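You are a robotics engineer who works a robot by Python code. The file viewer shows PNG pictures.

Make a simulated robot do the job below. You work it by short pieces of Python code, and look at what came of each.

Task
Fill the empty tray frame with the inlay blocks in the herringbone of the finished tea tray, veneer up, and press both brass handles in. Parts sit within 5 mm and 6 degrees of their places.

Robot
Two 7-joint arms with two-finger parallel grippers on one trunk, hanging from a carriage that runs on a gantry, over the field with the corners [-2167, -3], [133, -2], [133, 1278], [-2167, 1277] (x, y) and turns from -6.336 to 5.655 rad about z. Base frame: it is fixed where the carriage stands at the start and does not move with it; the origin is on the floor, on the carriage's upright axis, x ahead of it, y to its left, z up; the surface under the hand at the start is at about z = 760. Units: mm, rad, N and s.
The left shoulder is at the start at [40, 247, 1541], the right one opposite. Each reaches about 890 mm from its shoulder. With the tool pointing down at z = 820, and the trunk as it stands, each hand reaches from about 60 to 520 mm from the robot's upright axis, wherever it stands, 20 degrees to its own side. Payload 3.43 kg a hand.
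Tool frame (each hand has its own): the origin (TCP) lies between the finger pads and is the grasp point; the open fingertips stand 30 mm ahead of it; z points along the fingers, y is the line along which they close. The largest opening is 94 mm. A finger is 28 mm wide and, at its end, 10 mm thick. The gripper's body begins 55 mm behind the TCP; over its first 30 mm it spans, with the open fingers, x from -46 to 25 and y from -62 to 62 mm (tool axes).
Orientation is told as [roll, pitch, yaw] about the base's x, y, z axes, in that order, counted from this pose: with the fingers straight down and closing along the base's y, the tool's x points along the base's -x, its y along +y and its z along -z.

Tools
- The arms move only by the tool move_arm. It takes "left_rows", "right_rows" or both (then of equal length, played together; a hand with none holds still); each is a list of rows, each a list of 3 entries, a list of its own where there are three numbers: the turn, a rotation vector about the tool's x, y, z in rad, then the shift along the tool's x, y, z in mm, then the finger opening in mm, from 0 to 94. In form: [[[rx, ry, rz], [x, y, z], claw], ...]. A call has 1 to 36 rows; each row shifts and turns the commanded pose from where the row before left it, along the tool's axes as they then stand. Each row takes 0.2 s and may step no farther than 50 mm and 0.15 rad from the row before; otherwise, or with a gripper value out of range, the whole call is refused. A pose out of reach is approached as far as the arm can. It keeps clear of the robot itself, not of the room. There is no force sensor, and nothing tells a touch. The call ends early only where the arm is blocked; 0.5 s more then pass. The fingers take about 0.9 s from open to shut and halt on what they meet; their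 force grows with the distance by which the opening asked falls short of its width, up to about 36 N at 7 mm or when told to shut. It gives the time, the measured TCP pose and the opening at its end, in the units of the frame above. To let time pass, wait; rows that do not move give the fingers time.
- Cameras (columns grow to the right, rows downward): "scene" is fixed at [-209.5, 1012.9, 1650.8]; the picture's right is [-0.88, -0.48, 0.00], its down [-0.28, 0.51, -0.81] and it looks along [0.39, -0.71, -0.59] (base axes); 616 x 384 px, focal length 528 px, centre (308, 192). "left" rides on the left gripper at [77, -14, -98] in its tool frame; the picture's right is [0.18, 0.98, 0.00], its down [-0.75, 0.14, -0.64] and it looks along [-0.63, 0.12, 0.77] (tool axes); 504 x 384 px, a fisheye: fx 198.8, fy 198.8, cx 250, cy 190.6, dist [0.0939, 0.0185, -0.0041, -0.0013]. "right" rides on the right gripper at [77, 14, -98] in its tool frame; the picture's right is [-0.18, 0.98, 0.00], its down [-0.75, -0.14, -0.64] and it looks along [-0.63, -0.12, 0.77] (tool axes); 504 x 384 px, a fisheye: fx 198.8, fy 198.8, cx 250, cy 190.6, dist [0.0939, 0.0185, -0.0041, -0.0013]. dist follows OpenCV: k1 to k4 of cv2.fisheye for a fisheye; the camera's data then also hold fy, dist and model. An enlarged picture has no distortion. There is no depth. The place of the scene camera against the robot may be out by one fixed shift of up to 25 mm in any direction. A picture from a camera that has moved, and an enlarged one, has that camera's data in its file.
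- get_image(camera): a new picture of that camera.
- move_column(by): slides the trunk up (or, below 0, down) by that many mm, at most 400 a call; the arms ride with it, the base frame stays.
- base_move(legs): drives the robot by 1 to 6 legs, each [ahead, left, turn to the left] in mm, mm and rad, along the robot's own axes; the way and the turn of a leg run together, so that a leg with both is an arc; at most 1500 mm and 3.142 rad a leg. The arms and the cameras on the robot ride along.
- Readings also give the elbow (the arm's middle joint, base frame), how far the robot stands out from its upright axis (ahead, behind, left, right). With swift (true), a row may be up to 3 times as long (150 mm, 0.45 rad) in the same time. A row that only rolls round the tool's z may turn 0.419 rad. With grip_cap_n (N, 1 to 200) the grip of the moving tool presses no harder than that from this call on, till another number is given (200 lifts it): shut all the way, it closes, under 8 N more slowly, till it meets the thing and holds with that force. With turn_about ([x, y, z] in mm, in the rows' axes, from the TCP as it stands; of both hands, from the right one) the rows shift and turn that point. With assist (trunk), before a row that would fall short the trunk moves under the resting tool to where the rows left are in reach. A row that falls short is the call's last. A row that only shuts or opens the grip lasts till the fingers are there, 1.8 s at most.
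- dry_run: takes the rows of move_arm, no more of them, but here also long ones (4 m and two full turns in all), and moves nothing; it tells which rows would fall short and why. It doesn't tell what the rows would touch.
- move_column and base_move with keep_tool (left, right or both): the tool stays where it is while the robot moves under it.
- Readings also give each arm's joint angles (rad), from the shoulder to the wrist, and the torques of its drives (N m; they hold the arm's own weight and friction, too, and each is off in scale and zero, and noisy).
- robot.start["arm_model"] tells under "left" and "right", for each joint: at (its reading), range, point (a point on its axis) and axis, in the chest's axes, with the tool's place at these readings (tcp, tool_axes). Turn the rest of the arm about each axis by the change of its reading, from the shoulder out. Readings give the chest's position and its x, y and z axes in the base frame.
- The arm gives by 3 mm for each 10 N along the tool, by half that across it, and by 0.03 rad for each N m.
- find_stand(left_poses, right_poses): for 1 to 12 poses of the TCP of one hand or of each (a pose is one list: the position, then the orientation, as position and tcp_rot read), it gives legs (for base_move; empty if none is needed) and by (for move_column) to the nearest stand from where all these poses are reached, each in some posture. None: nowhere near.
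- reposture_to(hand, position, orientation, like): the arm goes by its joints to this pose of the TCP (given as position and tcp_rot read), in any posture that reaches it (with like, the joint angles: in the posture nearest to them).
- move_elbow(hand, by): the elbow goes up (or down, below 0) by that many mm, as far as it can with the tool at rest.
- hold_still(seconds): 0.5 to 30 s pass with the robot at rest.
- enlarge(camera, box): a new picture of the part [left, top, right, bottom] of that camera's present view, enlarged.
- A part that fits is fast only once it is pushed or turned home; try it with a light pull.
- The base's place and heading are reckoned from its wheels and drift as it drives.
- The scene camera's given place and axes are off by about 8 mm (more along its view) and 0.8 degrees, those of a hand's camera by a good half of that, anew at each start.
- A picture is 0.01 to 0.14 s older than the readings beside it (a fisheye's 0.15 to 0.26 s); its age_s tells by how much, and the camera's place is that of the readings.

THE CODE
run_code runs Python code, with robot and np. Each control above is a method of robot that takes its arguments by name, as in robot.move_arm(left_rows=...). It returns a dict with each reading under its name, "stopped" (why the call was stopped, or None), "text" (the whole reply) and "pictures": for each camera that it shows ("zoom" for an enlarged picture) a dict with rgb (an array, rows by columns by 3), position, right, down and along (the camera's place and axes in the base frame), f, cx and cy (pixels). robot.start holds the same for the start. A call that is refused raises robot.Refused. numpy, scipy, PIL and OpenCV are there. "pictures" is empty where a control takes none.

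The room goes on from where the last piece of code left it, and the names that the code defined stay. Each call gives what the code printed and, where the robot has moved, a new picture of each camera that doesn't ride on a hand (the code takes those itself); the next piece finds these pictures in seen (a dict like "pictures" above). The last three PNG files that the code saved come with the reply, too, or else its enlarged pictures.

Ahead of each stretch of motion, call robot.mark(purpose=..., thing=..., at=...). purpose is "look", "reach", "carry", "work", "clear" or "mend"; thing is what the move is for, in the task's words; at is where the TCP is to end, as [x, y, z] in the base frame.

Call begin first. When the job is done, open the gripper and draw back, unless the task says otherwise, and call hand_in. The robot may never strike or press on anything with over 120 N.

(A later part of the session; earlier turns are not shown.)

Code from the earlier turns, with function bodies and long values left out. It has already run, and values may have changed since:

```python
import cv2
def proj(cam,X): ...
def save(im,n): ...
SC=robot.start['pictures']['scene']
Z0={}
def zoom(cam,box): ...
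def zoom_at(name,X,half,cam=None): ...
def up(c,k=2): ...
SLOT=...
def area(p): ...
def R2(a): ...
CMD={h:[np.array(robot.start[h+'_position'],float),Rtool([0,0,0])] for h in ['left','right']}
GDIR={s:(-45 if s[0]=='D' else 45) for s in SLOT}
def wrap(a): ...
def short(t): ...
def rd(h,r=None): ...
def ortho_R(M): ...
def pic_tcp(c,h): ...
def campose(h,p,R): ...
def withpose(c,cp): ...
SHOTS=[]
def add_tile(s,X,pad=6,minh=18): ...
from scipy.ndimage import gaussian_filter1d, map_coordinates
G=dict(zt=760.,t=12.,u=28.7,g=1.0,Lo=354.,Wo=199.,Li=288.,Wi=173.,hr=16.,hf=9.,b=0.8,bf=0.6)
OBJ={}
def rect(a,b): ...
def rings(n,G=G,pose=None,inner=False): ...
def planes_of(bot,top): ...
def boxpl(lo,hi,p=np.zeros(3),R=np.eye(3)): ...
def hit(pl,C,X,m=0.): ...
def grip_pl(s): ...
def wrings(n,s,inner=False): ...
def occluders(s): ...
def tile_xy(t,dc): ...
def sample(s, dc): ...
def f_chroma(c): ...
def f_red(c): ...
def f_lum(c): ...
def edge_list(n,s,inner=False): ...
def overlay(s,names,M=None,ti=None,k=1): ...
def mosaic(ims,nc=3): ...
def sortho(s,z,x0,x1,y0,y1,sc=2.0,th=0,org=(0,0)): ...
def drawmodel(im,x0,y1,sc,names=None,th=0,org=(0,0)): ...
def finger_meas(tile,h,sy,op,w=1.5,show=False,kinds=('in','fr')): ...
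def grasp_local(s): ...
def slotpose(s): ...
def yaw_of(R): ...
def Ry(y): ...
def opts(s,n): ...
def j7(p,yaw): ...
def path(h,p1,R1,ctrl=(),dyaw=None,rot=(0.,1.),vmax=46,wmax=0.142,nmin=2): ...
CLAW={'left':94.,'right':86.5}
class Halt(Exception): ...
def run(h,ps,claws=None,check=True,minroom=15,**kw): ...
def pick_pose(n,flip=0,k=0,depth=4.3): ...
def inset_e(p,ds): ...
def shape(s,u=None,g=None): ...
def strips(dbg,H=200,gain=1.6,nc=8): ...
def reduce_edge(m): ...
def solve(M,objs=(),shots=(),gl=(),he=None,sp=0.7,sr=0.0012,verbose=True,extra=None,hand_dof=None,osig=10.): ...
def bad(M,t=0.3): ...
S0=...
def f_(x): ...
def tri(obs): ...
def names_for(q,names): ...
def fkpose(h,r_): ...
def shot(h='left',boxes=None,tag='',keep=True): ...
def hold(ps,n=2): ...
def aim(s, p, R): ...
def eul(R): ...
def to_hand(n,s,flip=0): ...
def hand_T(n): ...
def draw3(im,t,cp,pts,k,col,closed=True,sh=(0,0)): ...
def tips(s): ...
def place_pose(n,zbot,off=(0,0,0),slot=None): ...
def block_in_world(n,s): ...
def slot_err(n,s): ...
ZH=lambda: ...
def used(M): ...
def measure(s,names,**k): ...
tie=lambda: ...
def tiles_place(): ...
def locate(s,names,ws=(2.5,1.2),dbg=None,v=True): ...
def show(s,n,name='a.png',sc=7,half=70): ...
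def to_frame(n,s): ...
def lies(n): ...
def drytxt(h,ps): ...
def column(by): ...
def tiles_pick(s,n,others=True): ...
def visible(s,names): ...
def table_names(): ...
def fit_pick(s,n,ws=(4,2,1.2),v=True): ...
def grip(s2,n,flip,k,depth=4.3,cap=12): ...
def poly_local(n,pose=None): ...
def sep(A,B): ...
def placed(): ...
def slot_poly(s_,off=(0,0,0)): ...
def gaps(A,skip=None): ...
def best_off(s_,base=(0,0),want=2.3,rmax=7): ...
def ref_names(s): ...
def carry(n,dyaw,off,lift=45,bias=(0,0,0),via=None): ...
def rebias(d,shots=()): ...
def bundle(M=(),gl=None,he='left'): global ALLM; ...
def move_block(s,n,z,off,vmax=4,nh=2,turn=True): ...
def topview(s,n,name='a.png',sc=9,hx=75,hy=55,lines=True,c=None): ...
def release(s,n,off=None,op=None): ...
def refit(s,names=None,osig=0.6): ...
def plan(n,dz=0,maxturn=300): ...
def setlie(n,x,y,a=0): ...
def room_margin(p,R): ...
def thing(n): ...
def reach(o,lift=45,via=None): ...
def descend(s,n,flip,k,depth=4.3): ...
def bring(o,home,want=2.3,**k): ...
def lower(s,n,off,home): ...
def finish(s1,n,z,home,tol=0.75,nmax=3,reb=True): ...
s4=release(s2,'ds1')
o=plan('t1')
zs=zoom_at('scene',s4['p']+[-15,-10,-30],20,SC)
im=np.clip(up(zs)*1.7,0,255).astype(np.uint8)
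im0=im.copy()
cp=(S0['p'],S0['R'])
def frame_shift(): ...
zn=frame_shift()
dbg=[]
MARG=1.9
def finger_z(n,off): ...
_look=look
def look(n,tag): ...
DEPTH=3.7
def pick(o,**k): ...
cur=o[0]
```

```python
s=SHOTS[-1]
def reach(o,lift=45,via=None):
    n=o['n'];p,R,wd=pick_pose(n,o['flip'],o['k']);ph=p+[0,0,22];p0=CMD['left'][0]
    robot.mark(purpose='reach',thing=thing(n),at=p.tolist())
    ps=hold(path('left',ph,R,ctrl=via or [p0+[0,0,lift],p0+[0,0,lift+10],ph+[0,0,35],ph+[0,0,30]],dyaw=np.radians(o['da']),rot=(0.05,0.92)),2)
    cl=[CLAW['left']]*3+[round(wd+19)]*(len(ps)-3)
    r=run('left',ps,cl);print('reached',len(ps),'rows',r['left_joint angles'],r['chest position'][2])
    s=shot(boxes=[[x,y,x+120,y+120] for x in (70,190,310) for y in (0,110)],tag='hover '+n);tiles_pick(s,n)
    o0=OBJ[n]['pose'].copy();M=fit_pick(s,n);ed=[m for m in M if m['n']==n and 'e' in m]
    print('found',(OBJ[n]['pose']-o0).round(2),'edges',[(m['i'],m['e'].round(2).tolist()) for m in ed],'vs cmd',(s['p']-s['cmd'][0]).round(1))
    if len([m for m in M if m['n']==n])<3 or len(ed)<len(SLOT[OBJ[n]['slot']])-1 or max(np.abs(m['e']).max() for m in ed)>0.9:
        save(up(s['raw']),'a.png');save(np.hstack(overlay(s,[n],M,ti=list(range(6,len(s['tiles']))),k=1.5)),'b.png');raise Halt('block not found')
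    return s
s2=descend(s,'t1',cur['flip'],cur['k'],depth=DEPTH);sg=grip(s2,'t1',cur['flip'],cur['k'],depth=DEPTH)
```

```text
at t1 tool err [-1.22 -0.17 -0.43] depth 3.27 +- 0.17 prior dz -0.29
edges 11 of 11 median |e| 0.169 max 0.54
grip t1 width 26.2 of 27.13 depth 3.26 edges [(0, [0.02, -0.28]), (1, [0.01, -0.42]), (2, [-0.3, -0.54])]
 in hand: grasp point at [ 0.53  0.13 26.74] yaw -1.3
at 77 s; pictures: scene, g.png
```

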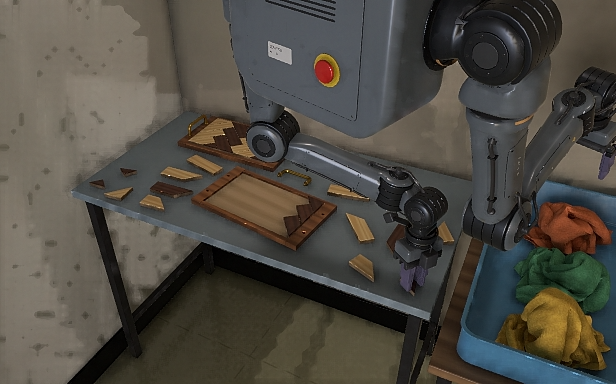

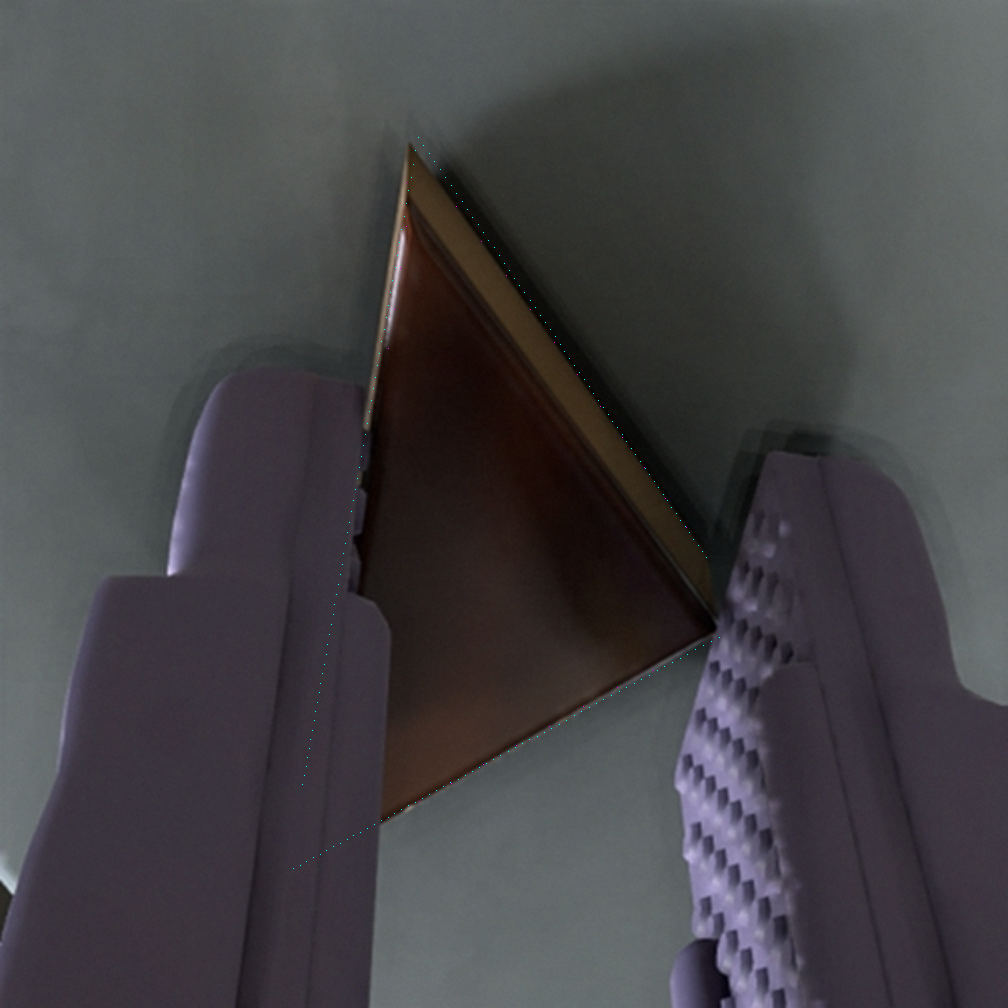

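```python
def _measure(s,names,w=2.0,step=3.0,occ=None,dbg=None):
    C,Rc=campose(s['h'],s['p'],s['R']);occ=occ or occluders(s);gp=grip_pl(s) if s['h']!='scene' else [];M=[];NS=61;h0=NS//2
    for n in names:
      for inner in ([False,True] if n=='frame' else [False]):
        r_,el=edge_list(n,s,inner);k=len(r_['bot']);upv=r_['mid'][0]-r_['bot'][0];upv/=np.linalg.norm(upv)
        for i,lv,nrm,slope in el:
            a,b=r_[lv][i],r_[lv][(i+1)%k];L=np.linalg.norm(b-a);e=(b-a)/L
            ts=np.arange(3.0,L-3.0,step*(1.6 if n=='frame' else (0.7 if L<60 else 1)));X=a+ts[:,None]*e
            dist=np.linalg.norm(X-C,axis=1);m=np.cross(a-C,e);m/=np.linalg.norm(m)
            if m@nrm<0:m=-m
            ss=np.linspace(-w,w,NS);Pp=X[:,None]+ss[None,:,None]*m
            ok=np.ones(len(X),bool)
            for j in (0,h0,NS-1):
                for g_ in gp: ok&=~hit(g_,C,Pp[:,j],1.3)
                for key,pl in occ.items():
                    if key[0]!=n: ok&=~hit(pl,C,Pp[:,j],0.0)
            if n=='frame':
                for key,pl in occ.items():
                    if key[0]=='frame': ok&=~hit(pl,C,X+m*1.0+upv*0.5,-0.7)
            if not ok.any(): continue
            Pp=Pp[ok];dist=dist[ok];cols=[sample(s,(Pp+e*d-C)@Rc) for d in (-1.,-0.5,0,0.5,1.)]
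            col=np.mean([c[0] for c in cols],0);rs=np.array([c[1] for c in cols]);pxmm=rs.min(0)/(2*w);g_=pxmm>0.7
            if not g_.any(): continue
            col=col[g_];Pp=Pp[g_];pxmm=pxmm[g_];dist=dist[g_]
            on=OBJ[n].get('on')
            if n=='frame': f=f_red(col) if inner else f_chroma(col)+f_red(col)
            elif on=='table' or s.get('bg')=='table': f=f_chroma(col)
            else: f=None
            ds=ss[1]-ss[0];sig=max(0.55/np.median(pxmm)/ds,0.8)
            gc=np.linalg.norm(gaussian_filter1d(col,sig,axis=1,order=1,mode='nearest'),axis=2)
            if f is None: sc=gc/(col.mean((1,2))[:,None]+20);thr=0.025
            else: sc=-gaussian_filter1d(f,sig*1.5,axis=1,order=1,mode='nearest');thr=0.012
            j=sc[:,1:-1].argmax(1)+1;ar=np.arange(len(j));pk=sc[ar,j]*sig*2.5;J=np.arange(NS)[None]
            if f is not None:   # the outermost strong step of colour
                pm=np.zeros_like(sc,bool);pm[:,2:-2]=(sc[:,2:-2]>sc[:,1:-3])&(sc[:,2:-2]>=sc[:,3:-1])&(sc[:,2:-2]>0.45*sc[ar,j][:,None])
                j=np.maximum(j,np.where(pm,J,0).max(1))
            near=np.abs(J-j[:,None])<=max(1.5*sig,1);j2=np.clip(np.where(near,gc,0).argmax(1),1,NS-2)
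            if lv=='mid':
                bb=G['bf'] if n=='frame' else G['b'];wb=bb*(1-abs(slope))/np.hypot(1,slope)
                ismax=np.zeros_like(gc,bool);ismax[:,1:-1]=(gc[:,1:-1]>gc[:,:-2])&(gc[:,1:-1]>=gc[:,2:])
                dd=(J-j2[:,None])*ds;cand=ismax&(dd>0.45*wb)&(dd<1.35*wb+0.15)&(gc>0.25*gc[ar,j2][:,None])&(gc*sig*2.5>5)
                j2=np.where(cand.any(1),np.where(cand,gc,0).argmax(1),j2)
            y0,y1,y2=gc[ar,j2-1],gc[ar,j2],gc[ar,j2+1];den=y0-2*y1+y2
            off=np.where(den<-1e-9,np.clip(0.5*(y0-y2)/np.where(den<-1e-9,den,-1),-1,1),0)
            good=(pk>thr*2)&(j>1)&(j<NS-2);sj=ss[j2]+off*ds
            if dbg is not None: dbg.append((n,inner,i,lv,slope,col,sj,good,w))
            if good.sum()<3: continue
            Q=Pp[:,h0]+sj[:,None]*m;dc=(Q-C)@Rc;dc/=np.linalg.norm(dc,axis=1,keepdims=True)
            M.append(dict(s=s,n=n,inner=inner,i=i,lv=lv,rays=dc[good],dist=dist[good],pxmm=pxmm[good],off=sj[good],sgn=np.sign(m@np.cross(a-C,b-C)),slope=slope))
    return M
def hand_info(n):
    gl,_=grasp_local(OBJ[n]['slot']);t,Rh=hand_T(n);return (t+Rh@np.r_[gl,0]),wrap(2*(OBJ[n]['pose'][2]+np.radians(GDIR[OBJ[n]['slot']])))/2
def fit_hand(s,n,bg=None,dbg=None):
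    if bg: s['bg']=bg
    OBJ[n]['pose'][2]+=np.radians(0.35)-hand_info(n)[1]
    ex=lambda: np.array([(hand_info(n)[1]-np.radians(0.35))/np.radians(0.15),(hand_info(n)[0][1]-0.35)/0.3])
    for w in (1.6,1.0):
        M=measure(s,[n],w=w,dbg=dbg if w==1 else None);solve(M,[n],hand_dof=[0,1,2],extra=ex,verbose=False,osig=1.5)
    g_,a=hand_info(n);print(' in hand',g_.round(2),np.degrees(a).round(2),[(m['i'],m['e'].round(2).tolist()) for m in M if 'e' in m]);s.pop('bg',None);return M
dbg=[];M=fit_hand(sg,'t1','table',dbg)
save(np.clip(overlay(sg,['t1'],M,ti=[4],k=2)[0]*1.5,0,255).astype(np.uint8),'g.png');save(strips(dbg,200,2.5),'b.png')
```

```text
in hand [ 0.69  0.09 26.74] 0.24 [(0, [-0.2, 0.05]), (1, [-0.16, 0.03]), (2, [-0.09, -0.04])]
at 77 s; pictures: g.png, b.png
```

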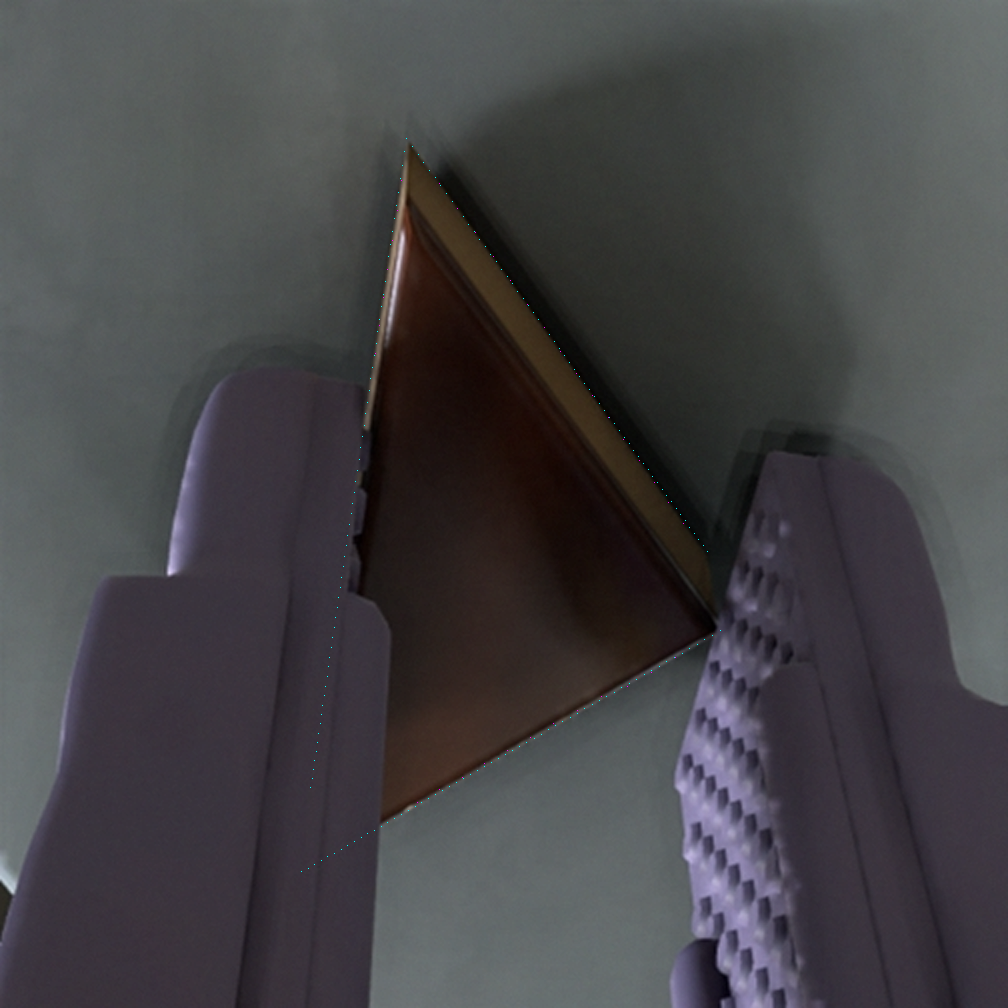

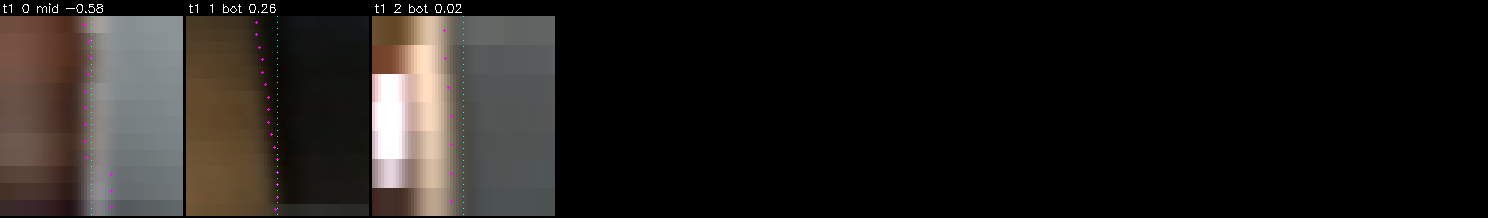

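```python
_grip=grip
def grip(s2,n,flip,k,depth=4.3,cap=12):
    sg=_grip(s2,n,flip,k,depth,cap);M=fit_hand(sg,n,'table')
    im=overlay(sg,[n],M,ti=list(range(4,len(sg['tiles']))),k=1.3 if len(sg['tiles'])>5 else 1.5)
    save(np.clip(np.hstack(im)*1.5,0,255).astype(np.uint8),'g.png');return sg
def heldview(s,n,name='h.png'):
    X=wrings(n,s);X=np.vstack([X['mid'],X['bot']]);add_tile(s,X,pad=14);im=overlay(s,[n,'frame']+placed(),ti=[len(s['tiles'])-1],k=2)[0]
    save(np.clip(255*(im/255*1.3)**0.8,0,255).astype(np.uint8),name)
home=(-0.4,-0.1)
s,off,c=bring(cur,home);heldview(s,'t1')
```

```text
offset [ 3.06 -2.1   0.  ] clearance 2.34 gaps at home {'W': 0.93, 'N': 0.63, 'D2': 1.3}
carried 14 rows; width 26.2 [-0.737, 0.764, -0.499, 2.129, -0.291, -1.115, -0.264]
hover err [ 3.38 -1.49 16.2 ] rot [-0.04 -0.13 -0.02] gaps {'W': 4.71, 'N': 2.02, 'D2': 3.0} | edges 6 sd [0.2  0.07 0.15] vs readings [ 0.1 -0.5 -0.2] vs cmd [0.3 0.6 1.2] []
     wrist torques [ 0.08 -0.09 -0.02]
at 80 s; pictures: scene, h.png
```

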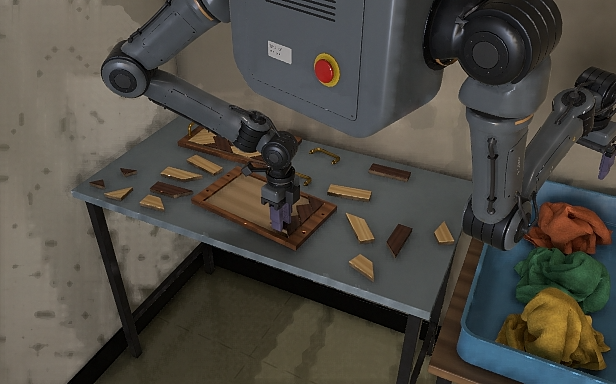

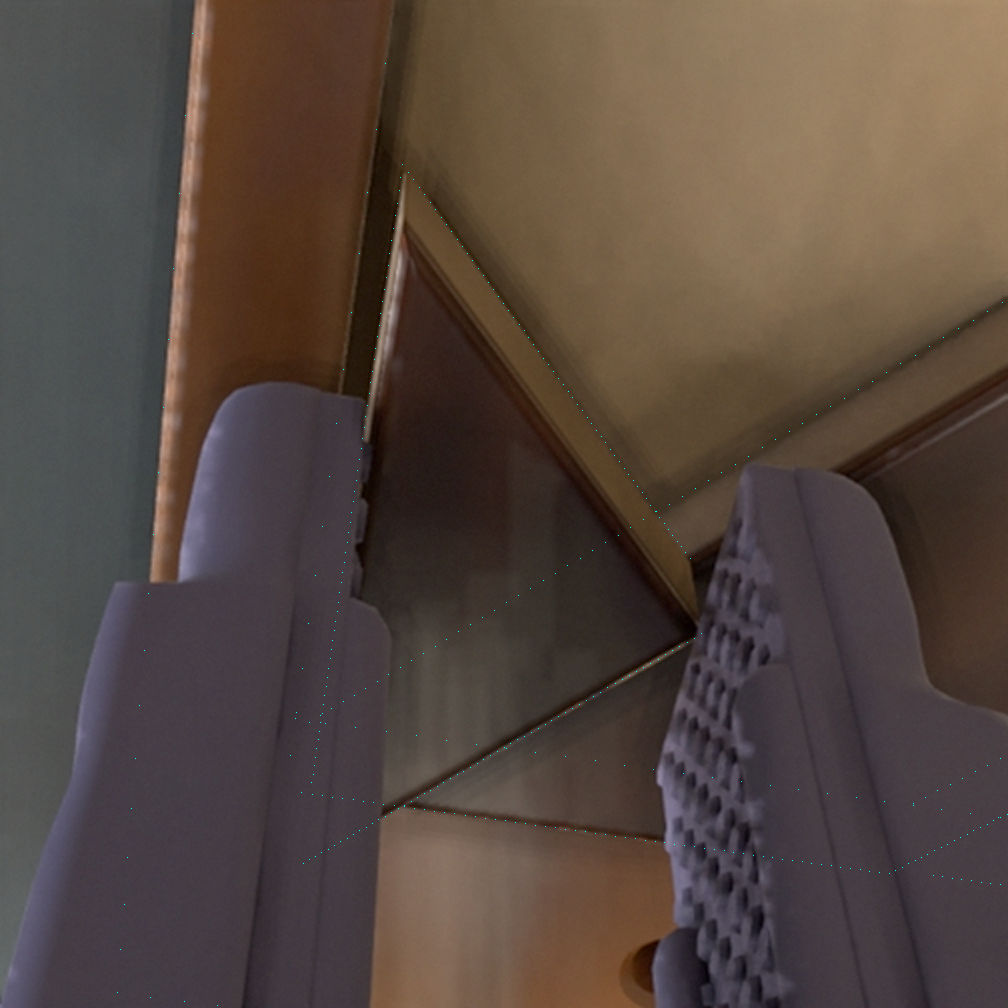

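```python
s1,z=lower(s,'t1',off,home)
if np.abs(s1['tq']-s['tq'])[:2].max()<0.45:
    s4=finish(s1,'t1',z,home);o=plan('st_b')
```

```text
weak fix [0.7  0.11 0.19 0.   0.   0.  ]
down err [ 1.85 -2.52  5.2 ] rot [ 0.02 -0.19 -0.02] gaps {'W': 3.18, 'N': 3.04, 'D2': 1.19} | edges 4 sd [0.7  0.11 0.19] vs readings [-0.1 -1.1  0.7] vs cmd [-1.   0.3  1. ] []
     wrist torques [0.03 0.14 0.02]
weak fix [0.7  0.11 0.19 0.   0.   0.  ]
home err [-0.37 -0.03  4.96] rot [ 0.03 -0.17 -0.05] gaps {'W': 0.97, 'N': 0.54, 'D2': 1.39} | edges 4 sd [0.7  0.11 0.19] vs readings [-0.  -0.4  0.2] vs cmd [-0.2  0.1  0.1] []
     wrist torques [0.06 0.07 0.05]
released; predicted [-0.37 -0.03 -0.05] hand moved [ 0.26 -0.31  0.04] of [0. 0.]
lie {'D3': ([-0.31, -3.1, 1.25], 3), 'D2': ([-0.75, -0.75, -0.05], 4), 'D1': ([-0.46, 0.06, 0.8], 1)}
 flip 0 k 180 pick yaw 125 turn -49 then 94: ok
 flip 0 k 0 pick yaw -55 turn 131 then 94: ok
at 83 s; pictures: scene, a.png
```

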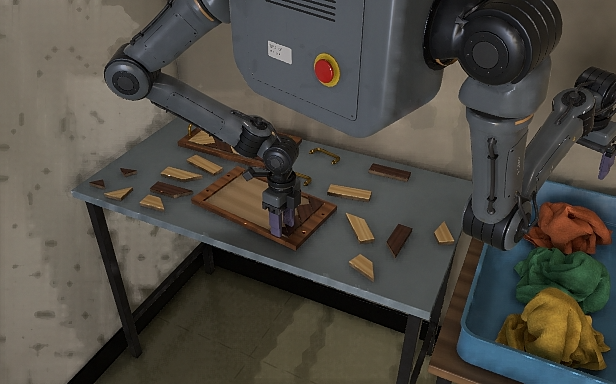

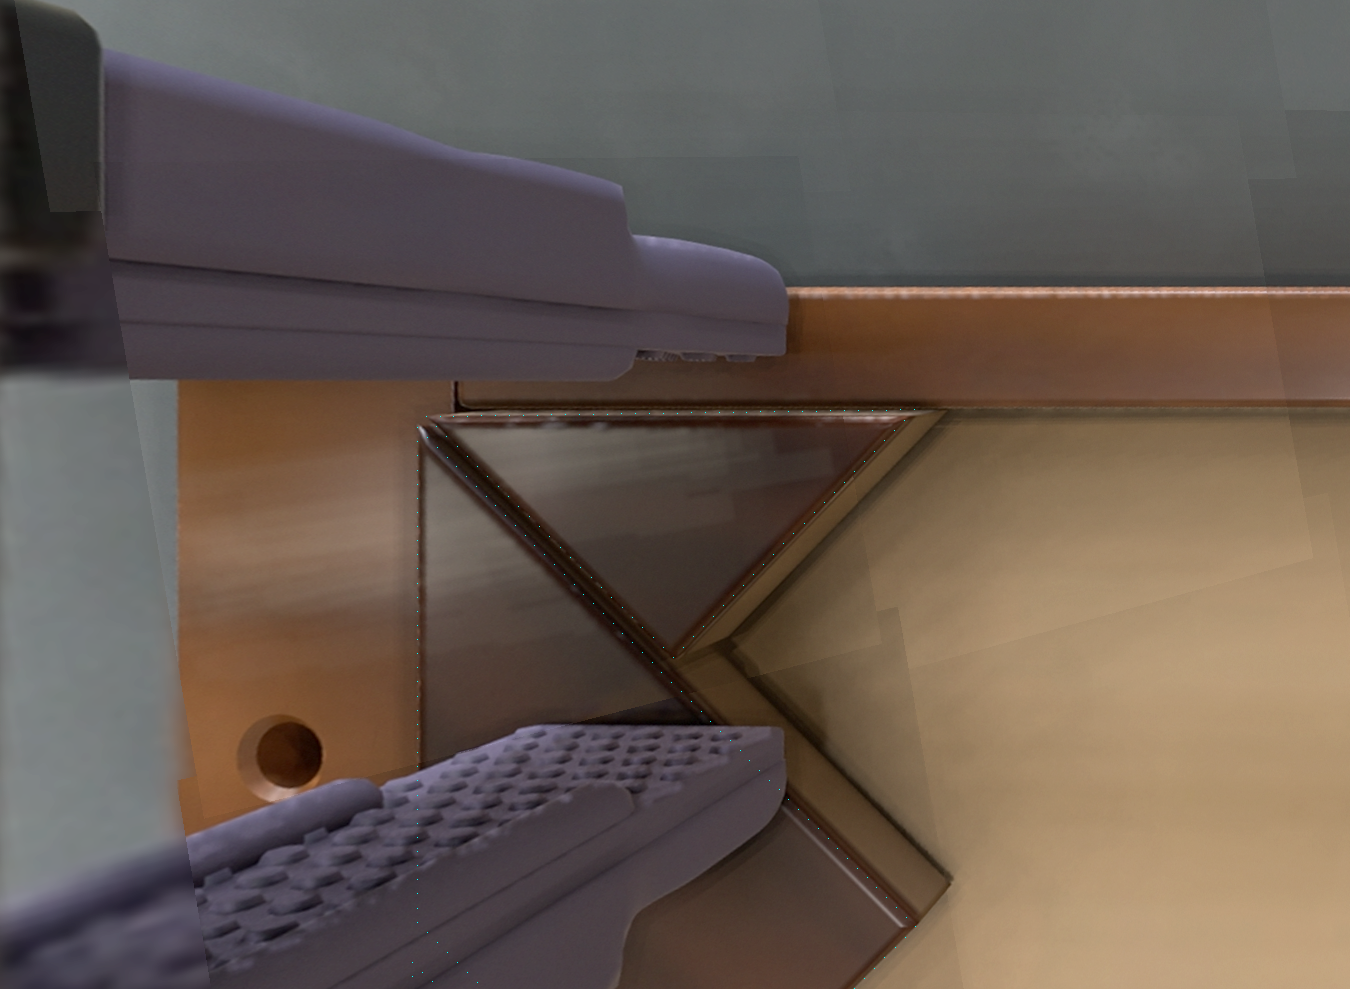

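```python
setlie('ds2',-0.6,-2.6,-0.2);setlie('t1',-0.46,0.0,0.3)
def refit(s,n=None,osig=0.5):
    n=n or min(placed(),key=lambda q:np.linalg.norm(OBJ[q]['pose'][:2]-s['p'][:2]))
    names=[q for q in placed() if q==n or sep(poly_local(q),poly_local(n))<4];M=[];p0={q:OBJ[q]['pose'].copy() for q in names}
    for w in (1.3,0.9):
        M=[m for m in measure(s,names,w=w) if (m['lv']!='bot' or m['slope']>0.1) and np.median(m['pxmm'])>3]
        for m in M: reduce_edge(m)
        M=[m for m in M if m['two'] is not None];nn=sorted({m['n'] for m in M})
        if M: solve(M,nn,osig=5,verbose=False,extra=lambda:np.concatenate([(OBJ[q]['pose']-p0[q])/[osig,osig,0.005] for q in nn]))
    print('lie',{OBJ[q]['slot']:(lies(q).tolist(),len([m for m in M if m['n']==q])) for q in names})
def cover_ends(s):
    C,Rc=campose('left',s['p'],s['R']);cam=withpose(s['raw'],(C,Rc));r_=rings('frame')['mid'];ri=rings('frame',inner=True)['bot'];gp=grip_pl(s)
    for i in (1,3):
        X=np.vstack([np.linspace(r_[i],r_[(i+1)%4],40),np.linspace(ri[i],ri[(i+1)%4],40)]);uv=proj(cam,X);dc=(X-C)@Rc
        ok=(np.hypot(uv[:,0]-250,uv[:,1]-190.6)<238)&(uv[:,1]>3)
        for g_ in gp: ok&=~hit(g_,C,X,2)
        for t in s['tiles']:
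            q=tile_xy(t,dc);ok&=~((q>3)&(q<500)).all(1)
        if ok.sum()>=8:
            Y=X[ok];c=Y[np.argmin(np.linalg.norm(Y-C,axis=1))];Y=Y[np.linalg.norm(Y-c,axis=1)<90]
            try: add_tile(s,Y,pad=4,minh=14)
            except robot.Refused as e: pass
def locate_place(s):
    cover_ends(s);names=ref_names(s)
    for w in (3,1.2):
        M=measure(s,names,w=w);SD=solve(M,[],[s],verbose=False)
    s['sd']=np.array([SD[('s',0,j)] for j in range(6)])
    if max(s['sd'][:2])>0.22:
        nb=[q for q in placed() if np.linalg.norm(OBJ[q]['pose'][:2]-s['p'][:2])<130];keep={q:OBJ[q]['pose'].copy() for q in nb}
        for w in (1.6,1.0):
            Mb=measure(s,nb,w=w);SD=solve(M+Mb,nb,[s],verbose=False,osig=0.35)
            for q in nb: OBJ[q]['pose']=keep[q].copy()
        s['sd']=np.array([SD[('s',0,j)] for j in range(6)])
    s['M']=M;return M
def look(n,tag):
    s=shot(boxes=tiles_place(),tag=tag+' '+OBJ[n]['slot']);M=locate_place(s)
    e,a=slot_err(n,s);X,Rw=block_in_world(n,s);A=poly_local(n,np.r_[X[:2],np.arctan2(Rw[1,0],Rw[0,0])]);s['gaps']=gaps(A);s['tq']=np.array(s['rd']['left_joint torques'][4:])
    print(tag,'err',e,'rot',a,'gaps',s['gaps'],'\n    edges',len(M),'sd',s['sd'][:3].round(2),'vs readings',(s['p']-s['p0']).round(1),'vs cmd',(s['p']-s['cmd'][0]).round(1),'tq',s['tq'],bad(M,0.5))
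    return s
def release(s,n,off=None,op=None):
    wd=grasp_local(OBJ[n]['slot'])[1];ps=[];d=np.zeros(2)
    if off is not None:
        e,_=slot_err(n,s);d=R2(OBJ['frame']['pose'][2])@(np.array(off[:2])-e[:2])
        if np.linalg.norm(d)>0.5: ps=[(CMD['left'][0]+[d[0],d[1],0],CMD['left'][1])]*2
        else: d=np.zeros(2)
    if ps: run('left',ps,check=False)
    robot.mark(purpose='clear',thing=thing(n),at=(CMD['left'][0]+[0,0,25]).tolist())
    r=run('left',[tuple(CMD['left'])],op or round(wd+13),check=False)
    to_frame(n,s);OBJ[n]['pose'][:2]+=d;pred=lies(n);s4=shot(boxes=tiles_place(),tag='rel '+OBJ[n]['slot']);locate_place(s4)
    print('released; predicted',pred,'hand moved',(s4['p']-s['p']).round(2),'of',d.round(2),'tq',r['left_joint torques'][4:]);return s4
def carry(n,dyaw,off,lift=45,bias=(0,0,0),via=None):
    p,R=place_pose(n,G['zt']+G['hf']+G['t']+3.0,off);pf,_=place_pose(n,G['zt']+G['hf']);p=p+bias
    robot.mark(purpose='carry',thing=thing(n),at=pf.tolist());p0=CMD['left'][0]
    ctrl=via or [p0+[0,0,lift],p0+[0,0,lift+5],p+[0,0,35],p+[0,0,30]]
    ps=hold(path('left',p,R,ctrl=ctrl,dyaw=np.radians(dyaw),rot=(0.06,0.9)),3)
    r=run('left',ps);print('carried',len(ps),'rows; width',r['left_gripper_width'],r['left_joint angles'])
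    if r['left_gripper_width']<20: raise Halt('lost')
    return look(n,'hover')
cur=o[0];sg=pick(cur);home=(-0.9,-0.15)
s,off,c=bring(cur,home);heldview(s,cur['n'])
```

```text
reached 14 rows [0.257, -0.098, -0.768, 1.196, -0.7, -1.408, -0.803] 1405.4
edges 15 of 15 median |e| 0.093 max 0.47
found [ 0.17 -0.01 -0.  ] edges [(0, [-0.01, -0.0]), (1, [0.2, 0.15]), (2, [0.01, -0.02]), (3, [0.14, 0.02])] vs cmd [-0.1 -0.4 -0.9]
at st_b tool err [-0.78  0.98  0.58] depth 4.27 +- 0.19 prior dz -0.25
edges 11 of 11 median |e| 0.057 max 0.66
grip st_b width 38.2 of 38.86 depth 4.5 edges [(0, [-0.07, -0.01]), (2, [-0.03, -0.01]), (3, [0.01, -0.04])]
 in hand: grasp point at [ 0.72  0.18 25.5 ] yaw -0.1
 in hand [ 0.72  0.38 25.5 ] 0.23 [(0, [-0.17, 0.07]), (2, [-0.07, 0.03]), (3, [-0.03, 0.01])]
offset [ 1.91 -1.78  0.  ] clearance 2.3 gaps at home {'N': 0.68, 'D2': 1.46, 'D1': 0.87}
carried 19 rows; width 38.2 [-0.953, 0.312, -0.037, 2.115, -0.342, -1.11, -0.033]
hover err [ 0.86 -1.82 14.88] rot [ 0.01  0.09 -0.04] gaps {'N': 2.35, 'D2': 1.54, 'D1': 3.28} 
    edges 5 sd [0.2  0.08 0.13] vs readings [ 0.1 -0.1 -0.7] vs cmd [-1.   0.  -0.1] tq [ 0.16 -0.06  0.  ] []
at 93 s; pictures: scene, g.png, h.png
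```

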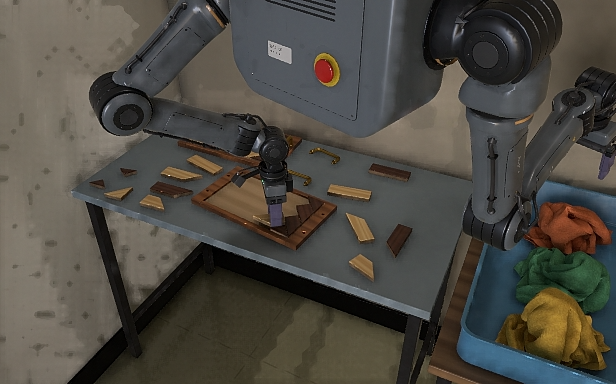

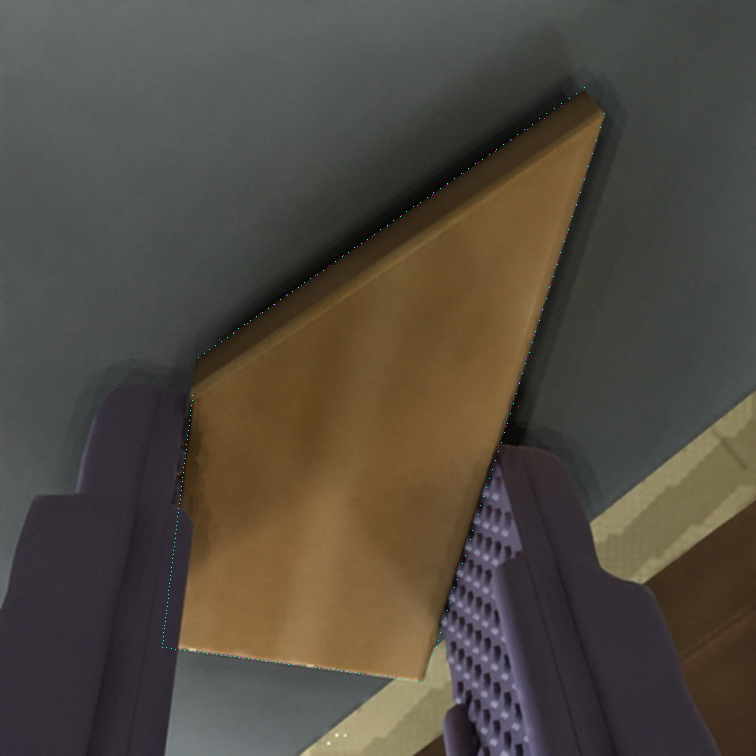

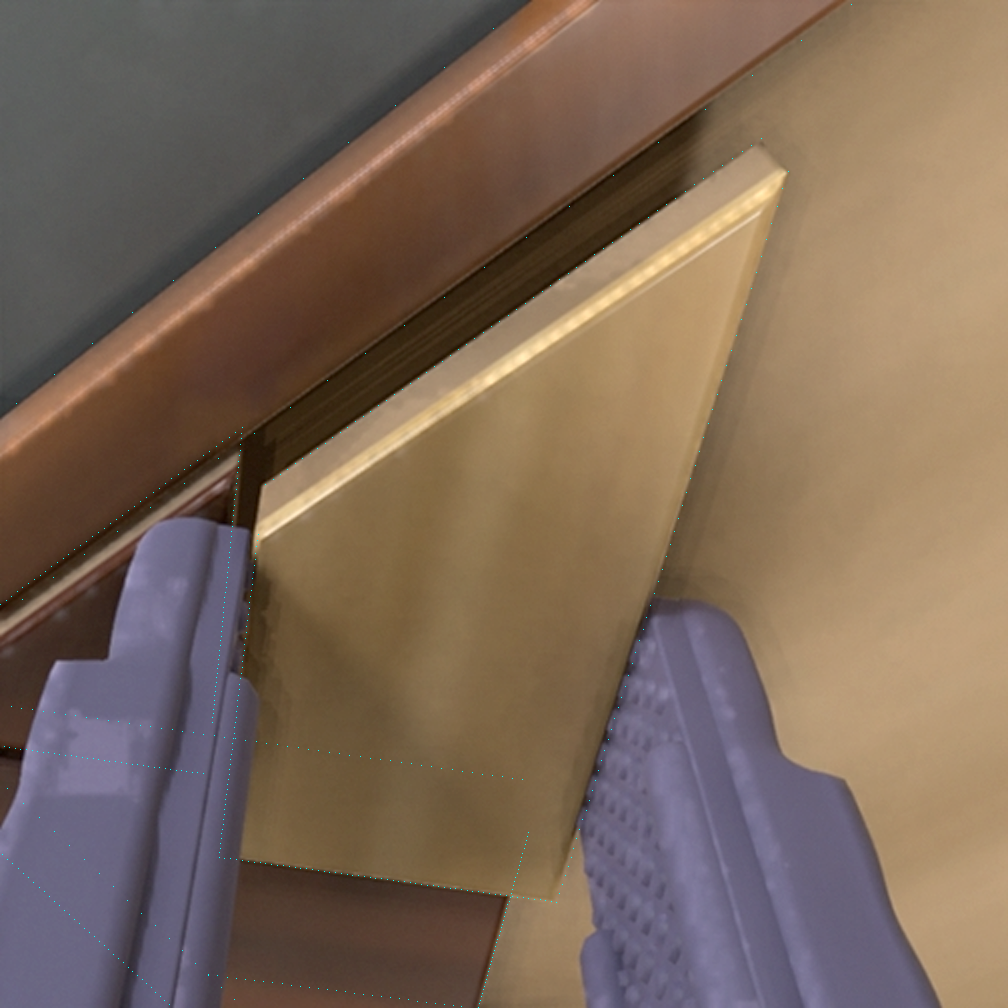

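```python
def finish(s1,n,z,home,tol=0.8,nmax=2,tq0=None):
    rebias(0.6*(s1['p']-s1['cmd'][0]),[s1]);s2=s1
    for it in range(nmax):
        move_block(s2,n,z,np.r_[home,0],turn=(it==0));s2=look(n,'home');e,a=slot_err(n,s2);globals()['s2']=s2
        if np.abs(s2['tq'][:2]-0.08).max()>0.55: heldview(s2,n);raise Halt('touch')
        if np.linalg.norm(e[:2]-home)<tol and abs(e[2]-(z-G['zt']-G['hf']))<0.9: break
    else: heldview(s2,n);raise Halt('not home')
    s4=release(s2,n,home);refit(s4,n);topview(s4,n,sc=8,hx=85,hy=65);return s4
def setdown(s,n,off,home):
    s1,z=lower(s,n,off,home);globals().update(s1=s1,z=z)
    if np.abs(s1['tq'][:2]-0.08).max()>0.5: heldview(s1,n);raise Halt('touch')
    return finish(s1,n,z,home)
s4=setdown(s,cur['n'],off,home);o=plan('lr_n')
```

```text
down err [ 2.21 -2.13  7.07] rot [-0.06  0.   -0.07] gaps {'N': 2.65, 'D2': 2.28, 'D1': 4.44} 
    edges 5 sd [0.21 0.08 0.13] vs readings [-0.  -0.7  0.4] vs cmd [-0.8 -0.3  0.3] tq [ 0.04 -0.01 -0.03] []
home err [ 0.69 -0.41  6.74] rot [-0.01  0.08 -0.03] gaps {'N': 0.93, 'D2': 2.41, 'D1': 2.16} 
    edges 5 sd [0.22 0.11 0.14] vs readings [ 0.3 -1.7 -0.1] vs cmd [ 1.3 -0.5  0.5] tq [ 0.03  0.07 -0.03] []
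home err [-1.06 -0.23  5.49] rot [0.02 0.09 0.02] gaps {'N': 0.74, 'D2': 1.28, 'D1': 0.82} 
    edges 2 sd [0.35 0.17 0.38] vs readings [ 0.6 -1.1 -0.6] vs cmd [ 1.1 -0.6 -0.4] tq [-0.01  0.04  0.02] []
Traceback (most recent call last):
  File "code73", line 14, in <module>
    s4=setdown(s,cur['n'],off,home);o=plan('lr_n')
  File "code73", line 13, in setdown
    return finish(s1,n,z,home)
  File "code73", line 8, in finish
    else: heldview(s2,n);raise Halt('not home')
                         ^^^^^^^^^^^^^^^^^^^^^^
Halt: not home
at 95 s; pictures: scene, h.png
```

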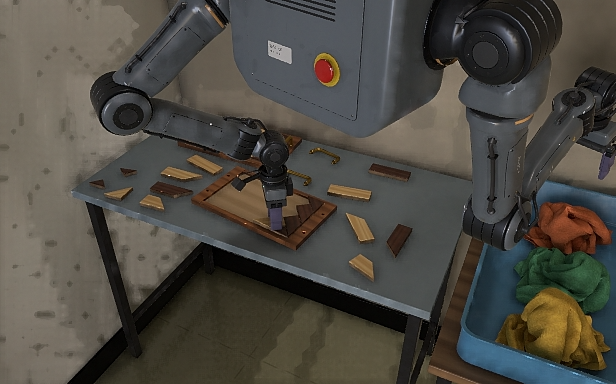

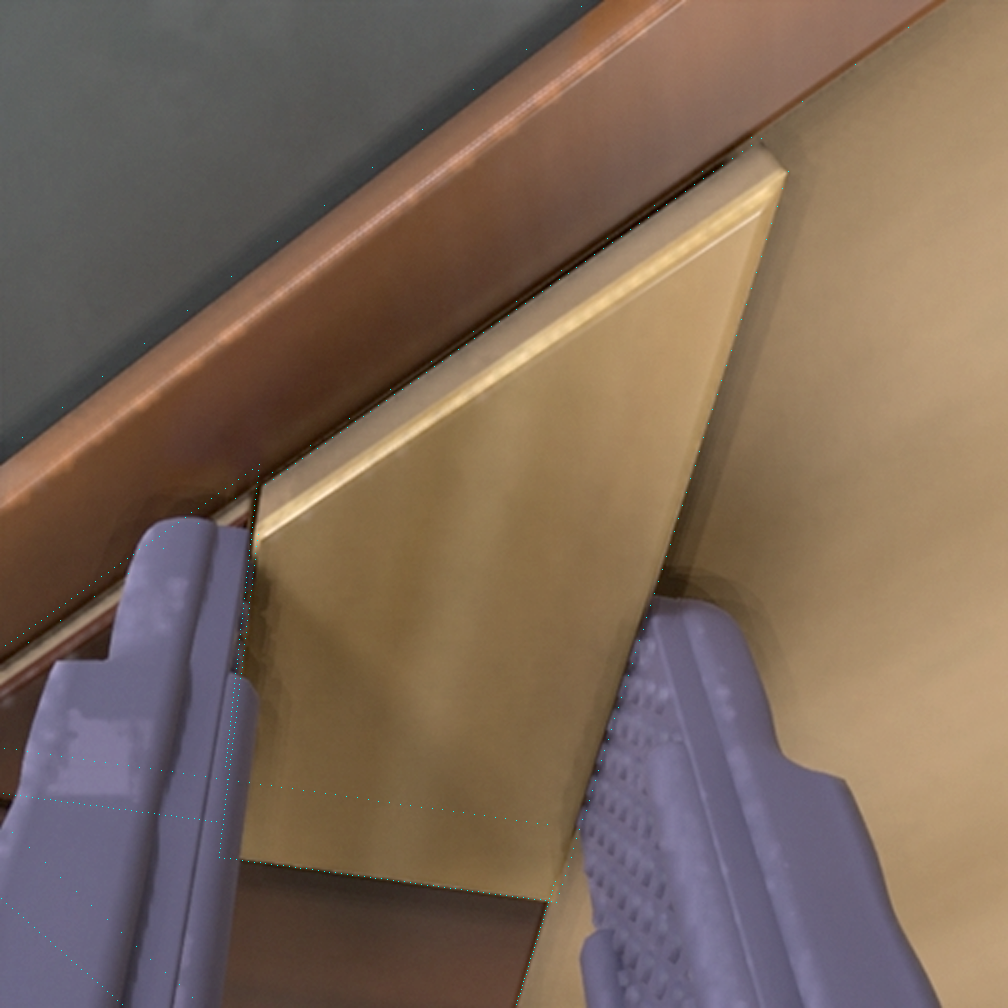

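```python
def cover_ends(s):
    C,Rc=campose('left',s['p'],s['R']);cam=withpose(s['raw'],(C,Rc));r_=rings('frame')['mid'];ri=rings('frame',inner=True)['bot'];gp=grip_pl(s)
    for i in (1,3,0,2):
        X=np.vstack([np.linspace(r_[i],r_[(i+1)%4],40+30*(i%2==0)),np.linspace(ri[i],ri[(i+1)%4],40+30*(i%2==0))]);uv=proj(cam,X);dc=(X-C)@Rc
        ok=(np.hypot(uv[:,0]-250,uv[:,1]-190.6)<236)&(uv[:,1]>3)&(np.linalg.norm(X-C,axis=1)<330)
        for g_ in gp: ok&=~hit(g_,C,X,2)
        for t in s['tiles']:
            q=tile_xy(t,dc);ok&=~((q>3)&(q<500)).all(1)
        if ok.sum()>=8:
            Y=X[ok];c=Y[np.argmin(np.linalg.norm(Y-C,axis=1))];Y=Y[np.linalg.norm(Y-c,axis=1)<100]
            try: add_tile(s,Y,pad=4,minh=14)
            except robot.Refused as e: pass
s4=release(s2,'st_b');refit(s4,'st_b');topview(s4,'st_b',sc=8,hx=85,hy=65)
print([(m['n'],m['inner'],m['i'],m['lv'],m.get('e',np.zeros(1)).round(2).tolist()) for m in s4['M']],s4['sd'])
save(up(s4['raw']),'b.png');o=plan('lr_n')
```

```text
released; predicted [-1.06 -0.23  0.02] hand moved [0.48 0.26 0.54] of [0. 0.] tq [0.17, 0.1, -0.04]
lie {'D2': ([-0.54, -0.96, 0.1], 1), 'D1': ([-0.46, -0.0, 0.3], 0), 'L1': ([-1.28, -0.29, 0.08], 2)}
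[('frame', False, 0, 'top', [0.02, -0.02]), ('frame', False, 3, 'mid', [0.04, 0.04]), ('frame', True, 0, 'bot', [0.01, 0.02]), ('frame', True, 2, 'mid', [0.07, -0.1])] [0.24630597 0.11908126 0.19989624 0.00096554 0.00094213 0.000983  ]
 flip 0 k 180 pick yaw -168 turn -27 then 28: ok
 flip 180 k 0 pick yaw -168 turn -27 then -152: ok
at 96 s; pictures: scene, a.png, b.png
```

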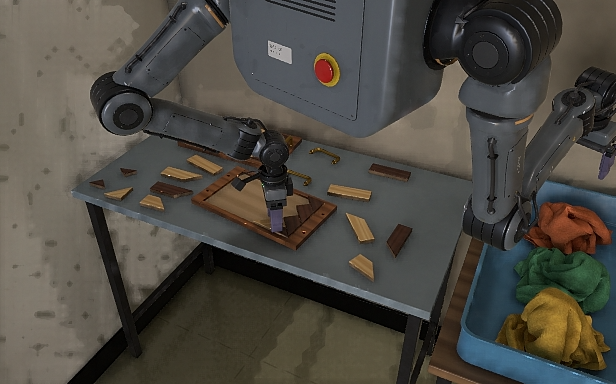

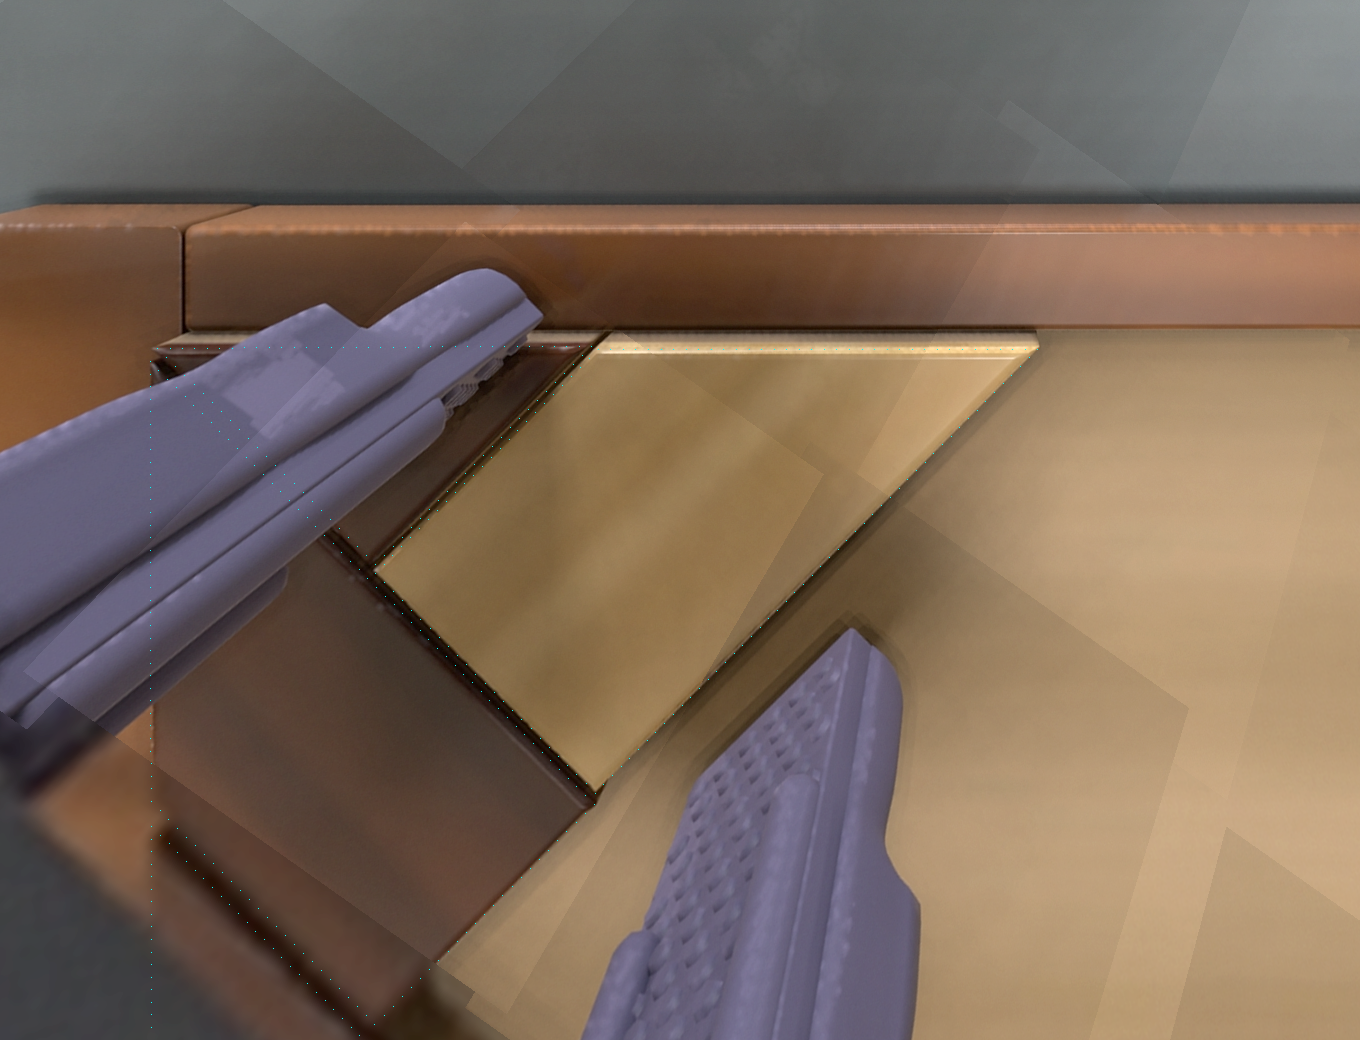

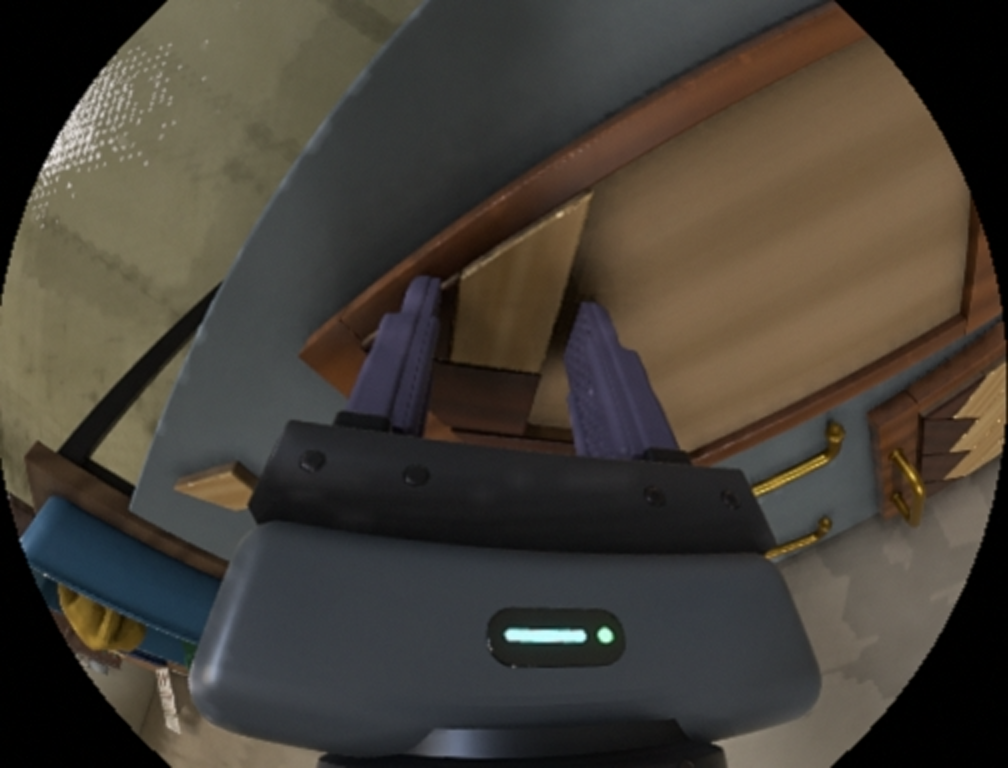

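```python
def clear_at(s_,o): 
    g=gaps(slot_poly(s_,np.r_[o[:2],0]));return min(g.values()) if g else 9
def lower(s,n,off,home,need=1.6):
    s_=OBJ[n]['slot'];e,_=slot_err(n,s);c0=clear_at(s_,e[:2]);tgt=np.array(off[:2])
    if c0>=need:
        tgt=e[:2].copy()
        for t in np.linspace(0,1,21):
            q=e[:2]+t*(np.array(home)-e[:2])
            if clear_at(s_,q)<need: break
            tgt=q
    else:
        for t in np.linspace(0,1,21):
            q=e[:2]+t*(np.array(off[:2])-e[:2])
            if clear_at(s_,q)>=need+0.3: tgt=q;break
    tgt=np.r_[tgt,0];z=max(finger_z(n,np.r_[home,0]),finger_z(n,tgt));print('lower to',tgt.round(2),'height',round(z-G['zt']-G['hf'],2))
    move_block(s,n,z+0.2,tgt);s1=look(n,'down');return s1,z
def heldview(s,n,name='h.png'):
    X=wrings(n,s);X=np.vstack([X['mid'],X['bot']]);add_tile(s,X,pad=14);im=overlay(s,[n,'frame']+[q for q in placed() if sep(slot_poly(OBJ[n]['slot']),poly_local(q))<5],ti=[len(s['tiles'])-1],k=2)[0]
    save(np.clip(255*(im/255*1.3)**0.8,0,255).astype(np.uint8),name)
cur=o[0];sg=pick(cur);home=(-1.0,-0.6)
s,off,c=bring(cur,home,want=2.8);heldview(s,cur['n'])
```

```text
reached 11 rows [-0.188, 0.073, 0.009, 1.691, -0.796, -1.471, -0.298] 1405.5
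edges 13 of 13 median |e| 0.092 max 0.58
found [-0.25  0.01 -0.  ] edges [(0, [0.36, 0.26]), (1, [0.05, 0.04]), (2, [0.05, 0.05]), (3, [0.06, 0.09])] vs cmd [-1.8 -0.6 -0.6]
at lr_n tool err [-0.23  0.59  0.33] depth 4.03 +- 0.1 prior dz -0.08
edges 11 of 11 median |e| 0.067 max 0.41
grip lr_n width 38.5 of 38.86 depth 4.11 edges [(0, [0.16, 0.25]), (2, [0.02, 0.22]), (3, [-0.07, 0.07])]
 in hand: grasp point at [ 0.35  0.09 25.89] yaw 0.14
 in hand [ 0.36  0.06 25.89] 0.24 [(0, [0.06, 0.21]), (2, [-0.01, 0.32]), (3, [-0.08, 0.08])]
offset [ 1.17 -1.85  0.  ] clearance 2.85 gaps at home {'N': 1.6, 'D3': 2.24, 'D2': 0.53, 'L1': 1.52}
carried 12 rows; width 38.5 [-0.876, 0.11, 0.192, 2.082, -0.56, -1.161, -0.134]
hover err [ 1.67 -1.77 14.77] rot [-0.2   0.03 -0.09] gaps {'N': 2.82, 'D3': 3.34, 'D2': 3.15, 'L1': 4.2} 
    edges 7 sd [0.18 0.07 0.08] vs readings [ 0.5 -1.1  0.2] vs cmd [ 0.5  0.1 -0.2] tq [0.08 0.02 0.04] []
at 104 s; pictures: scene, g.png, h.png
```

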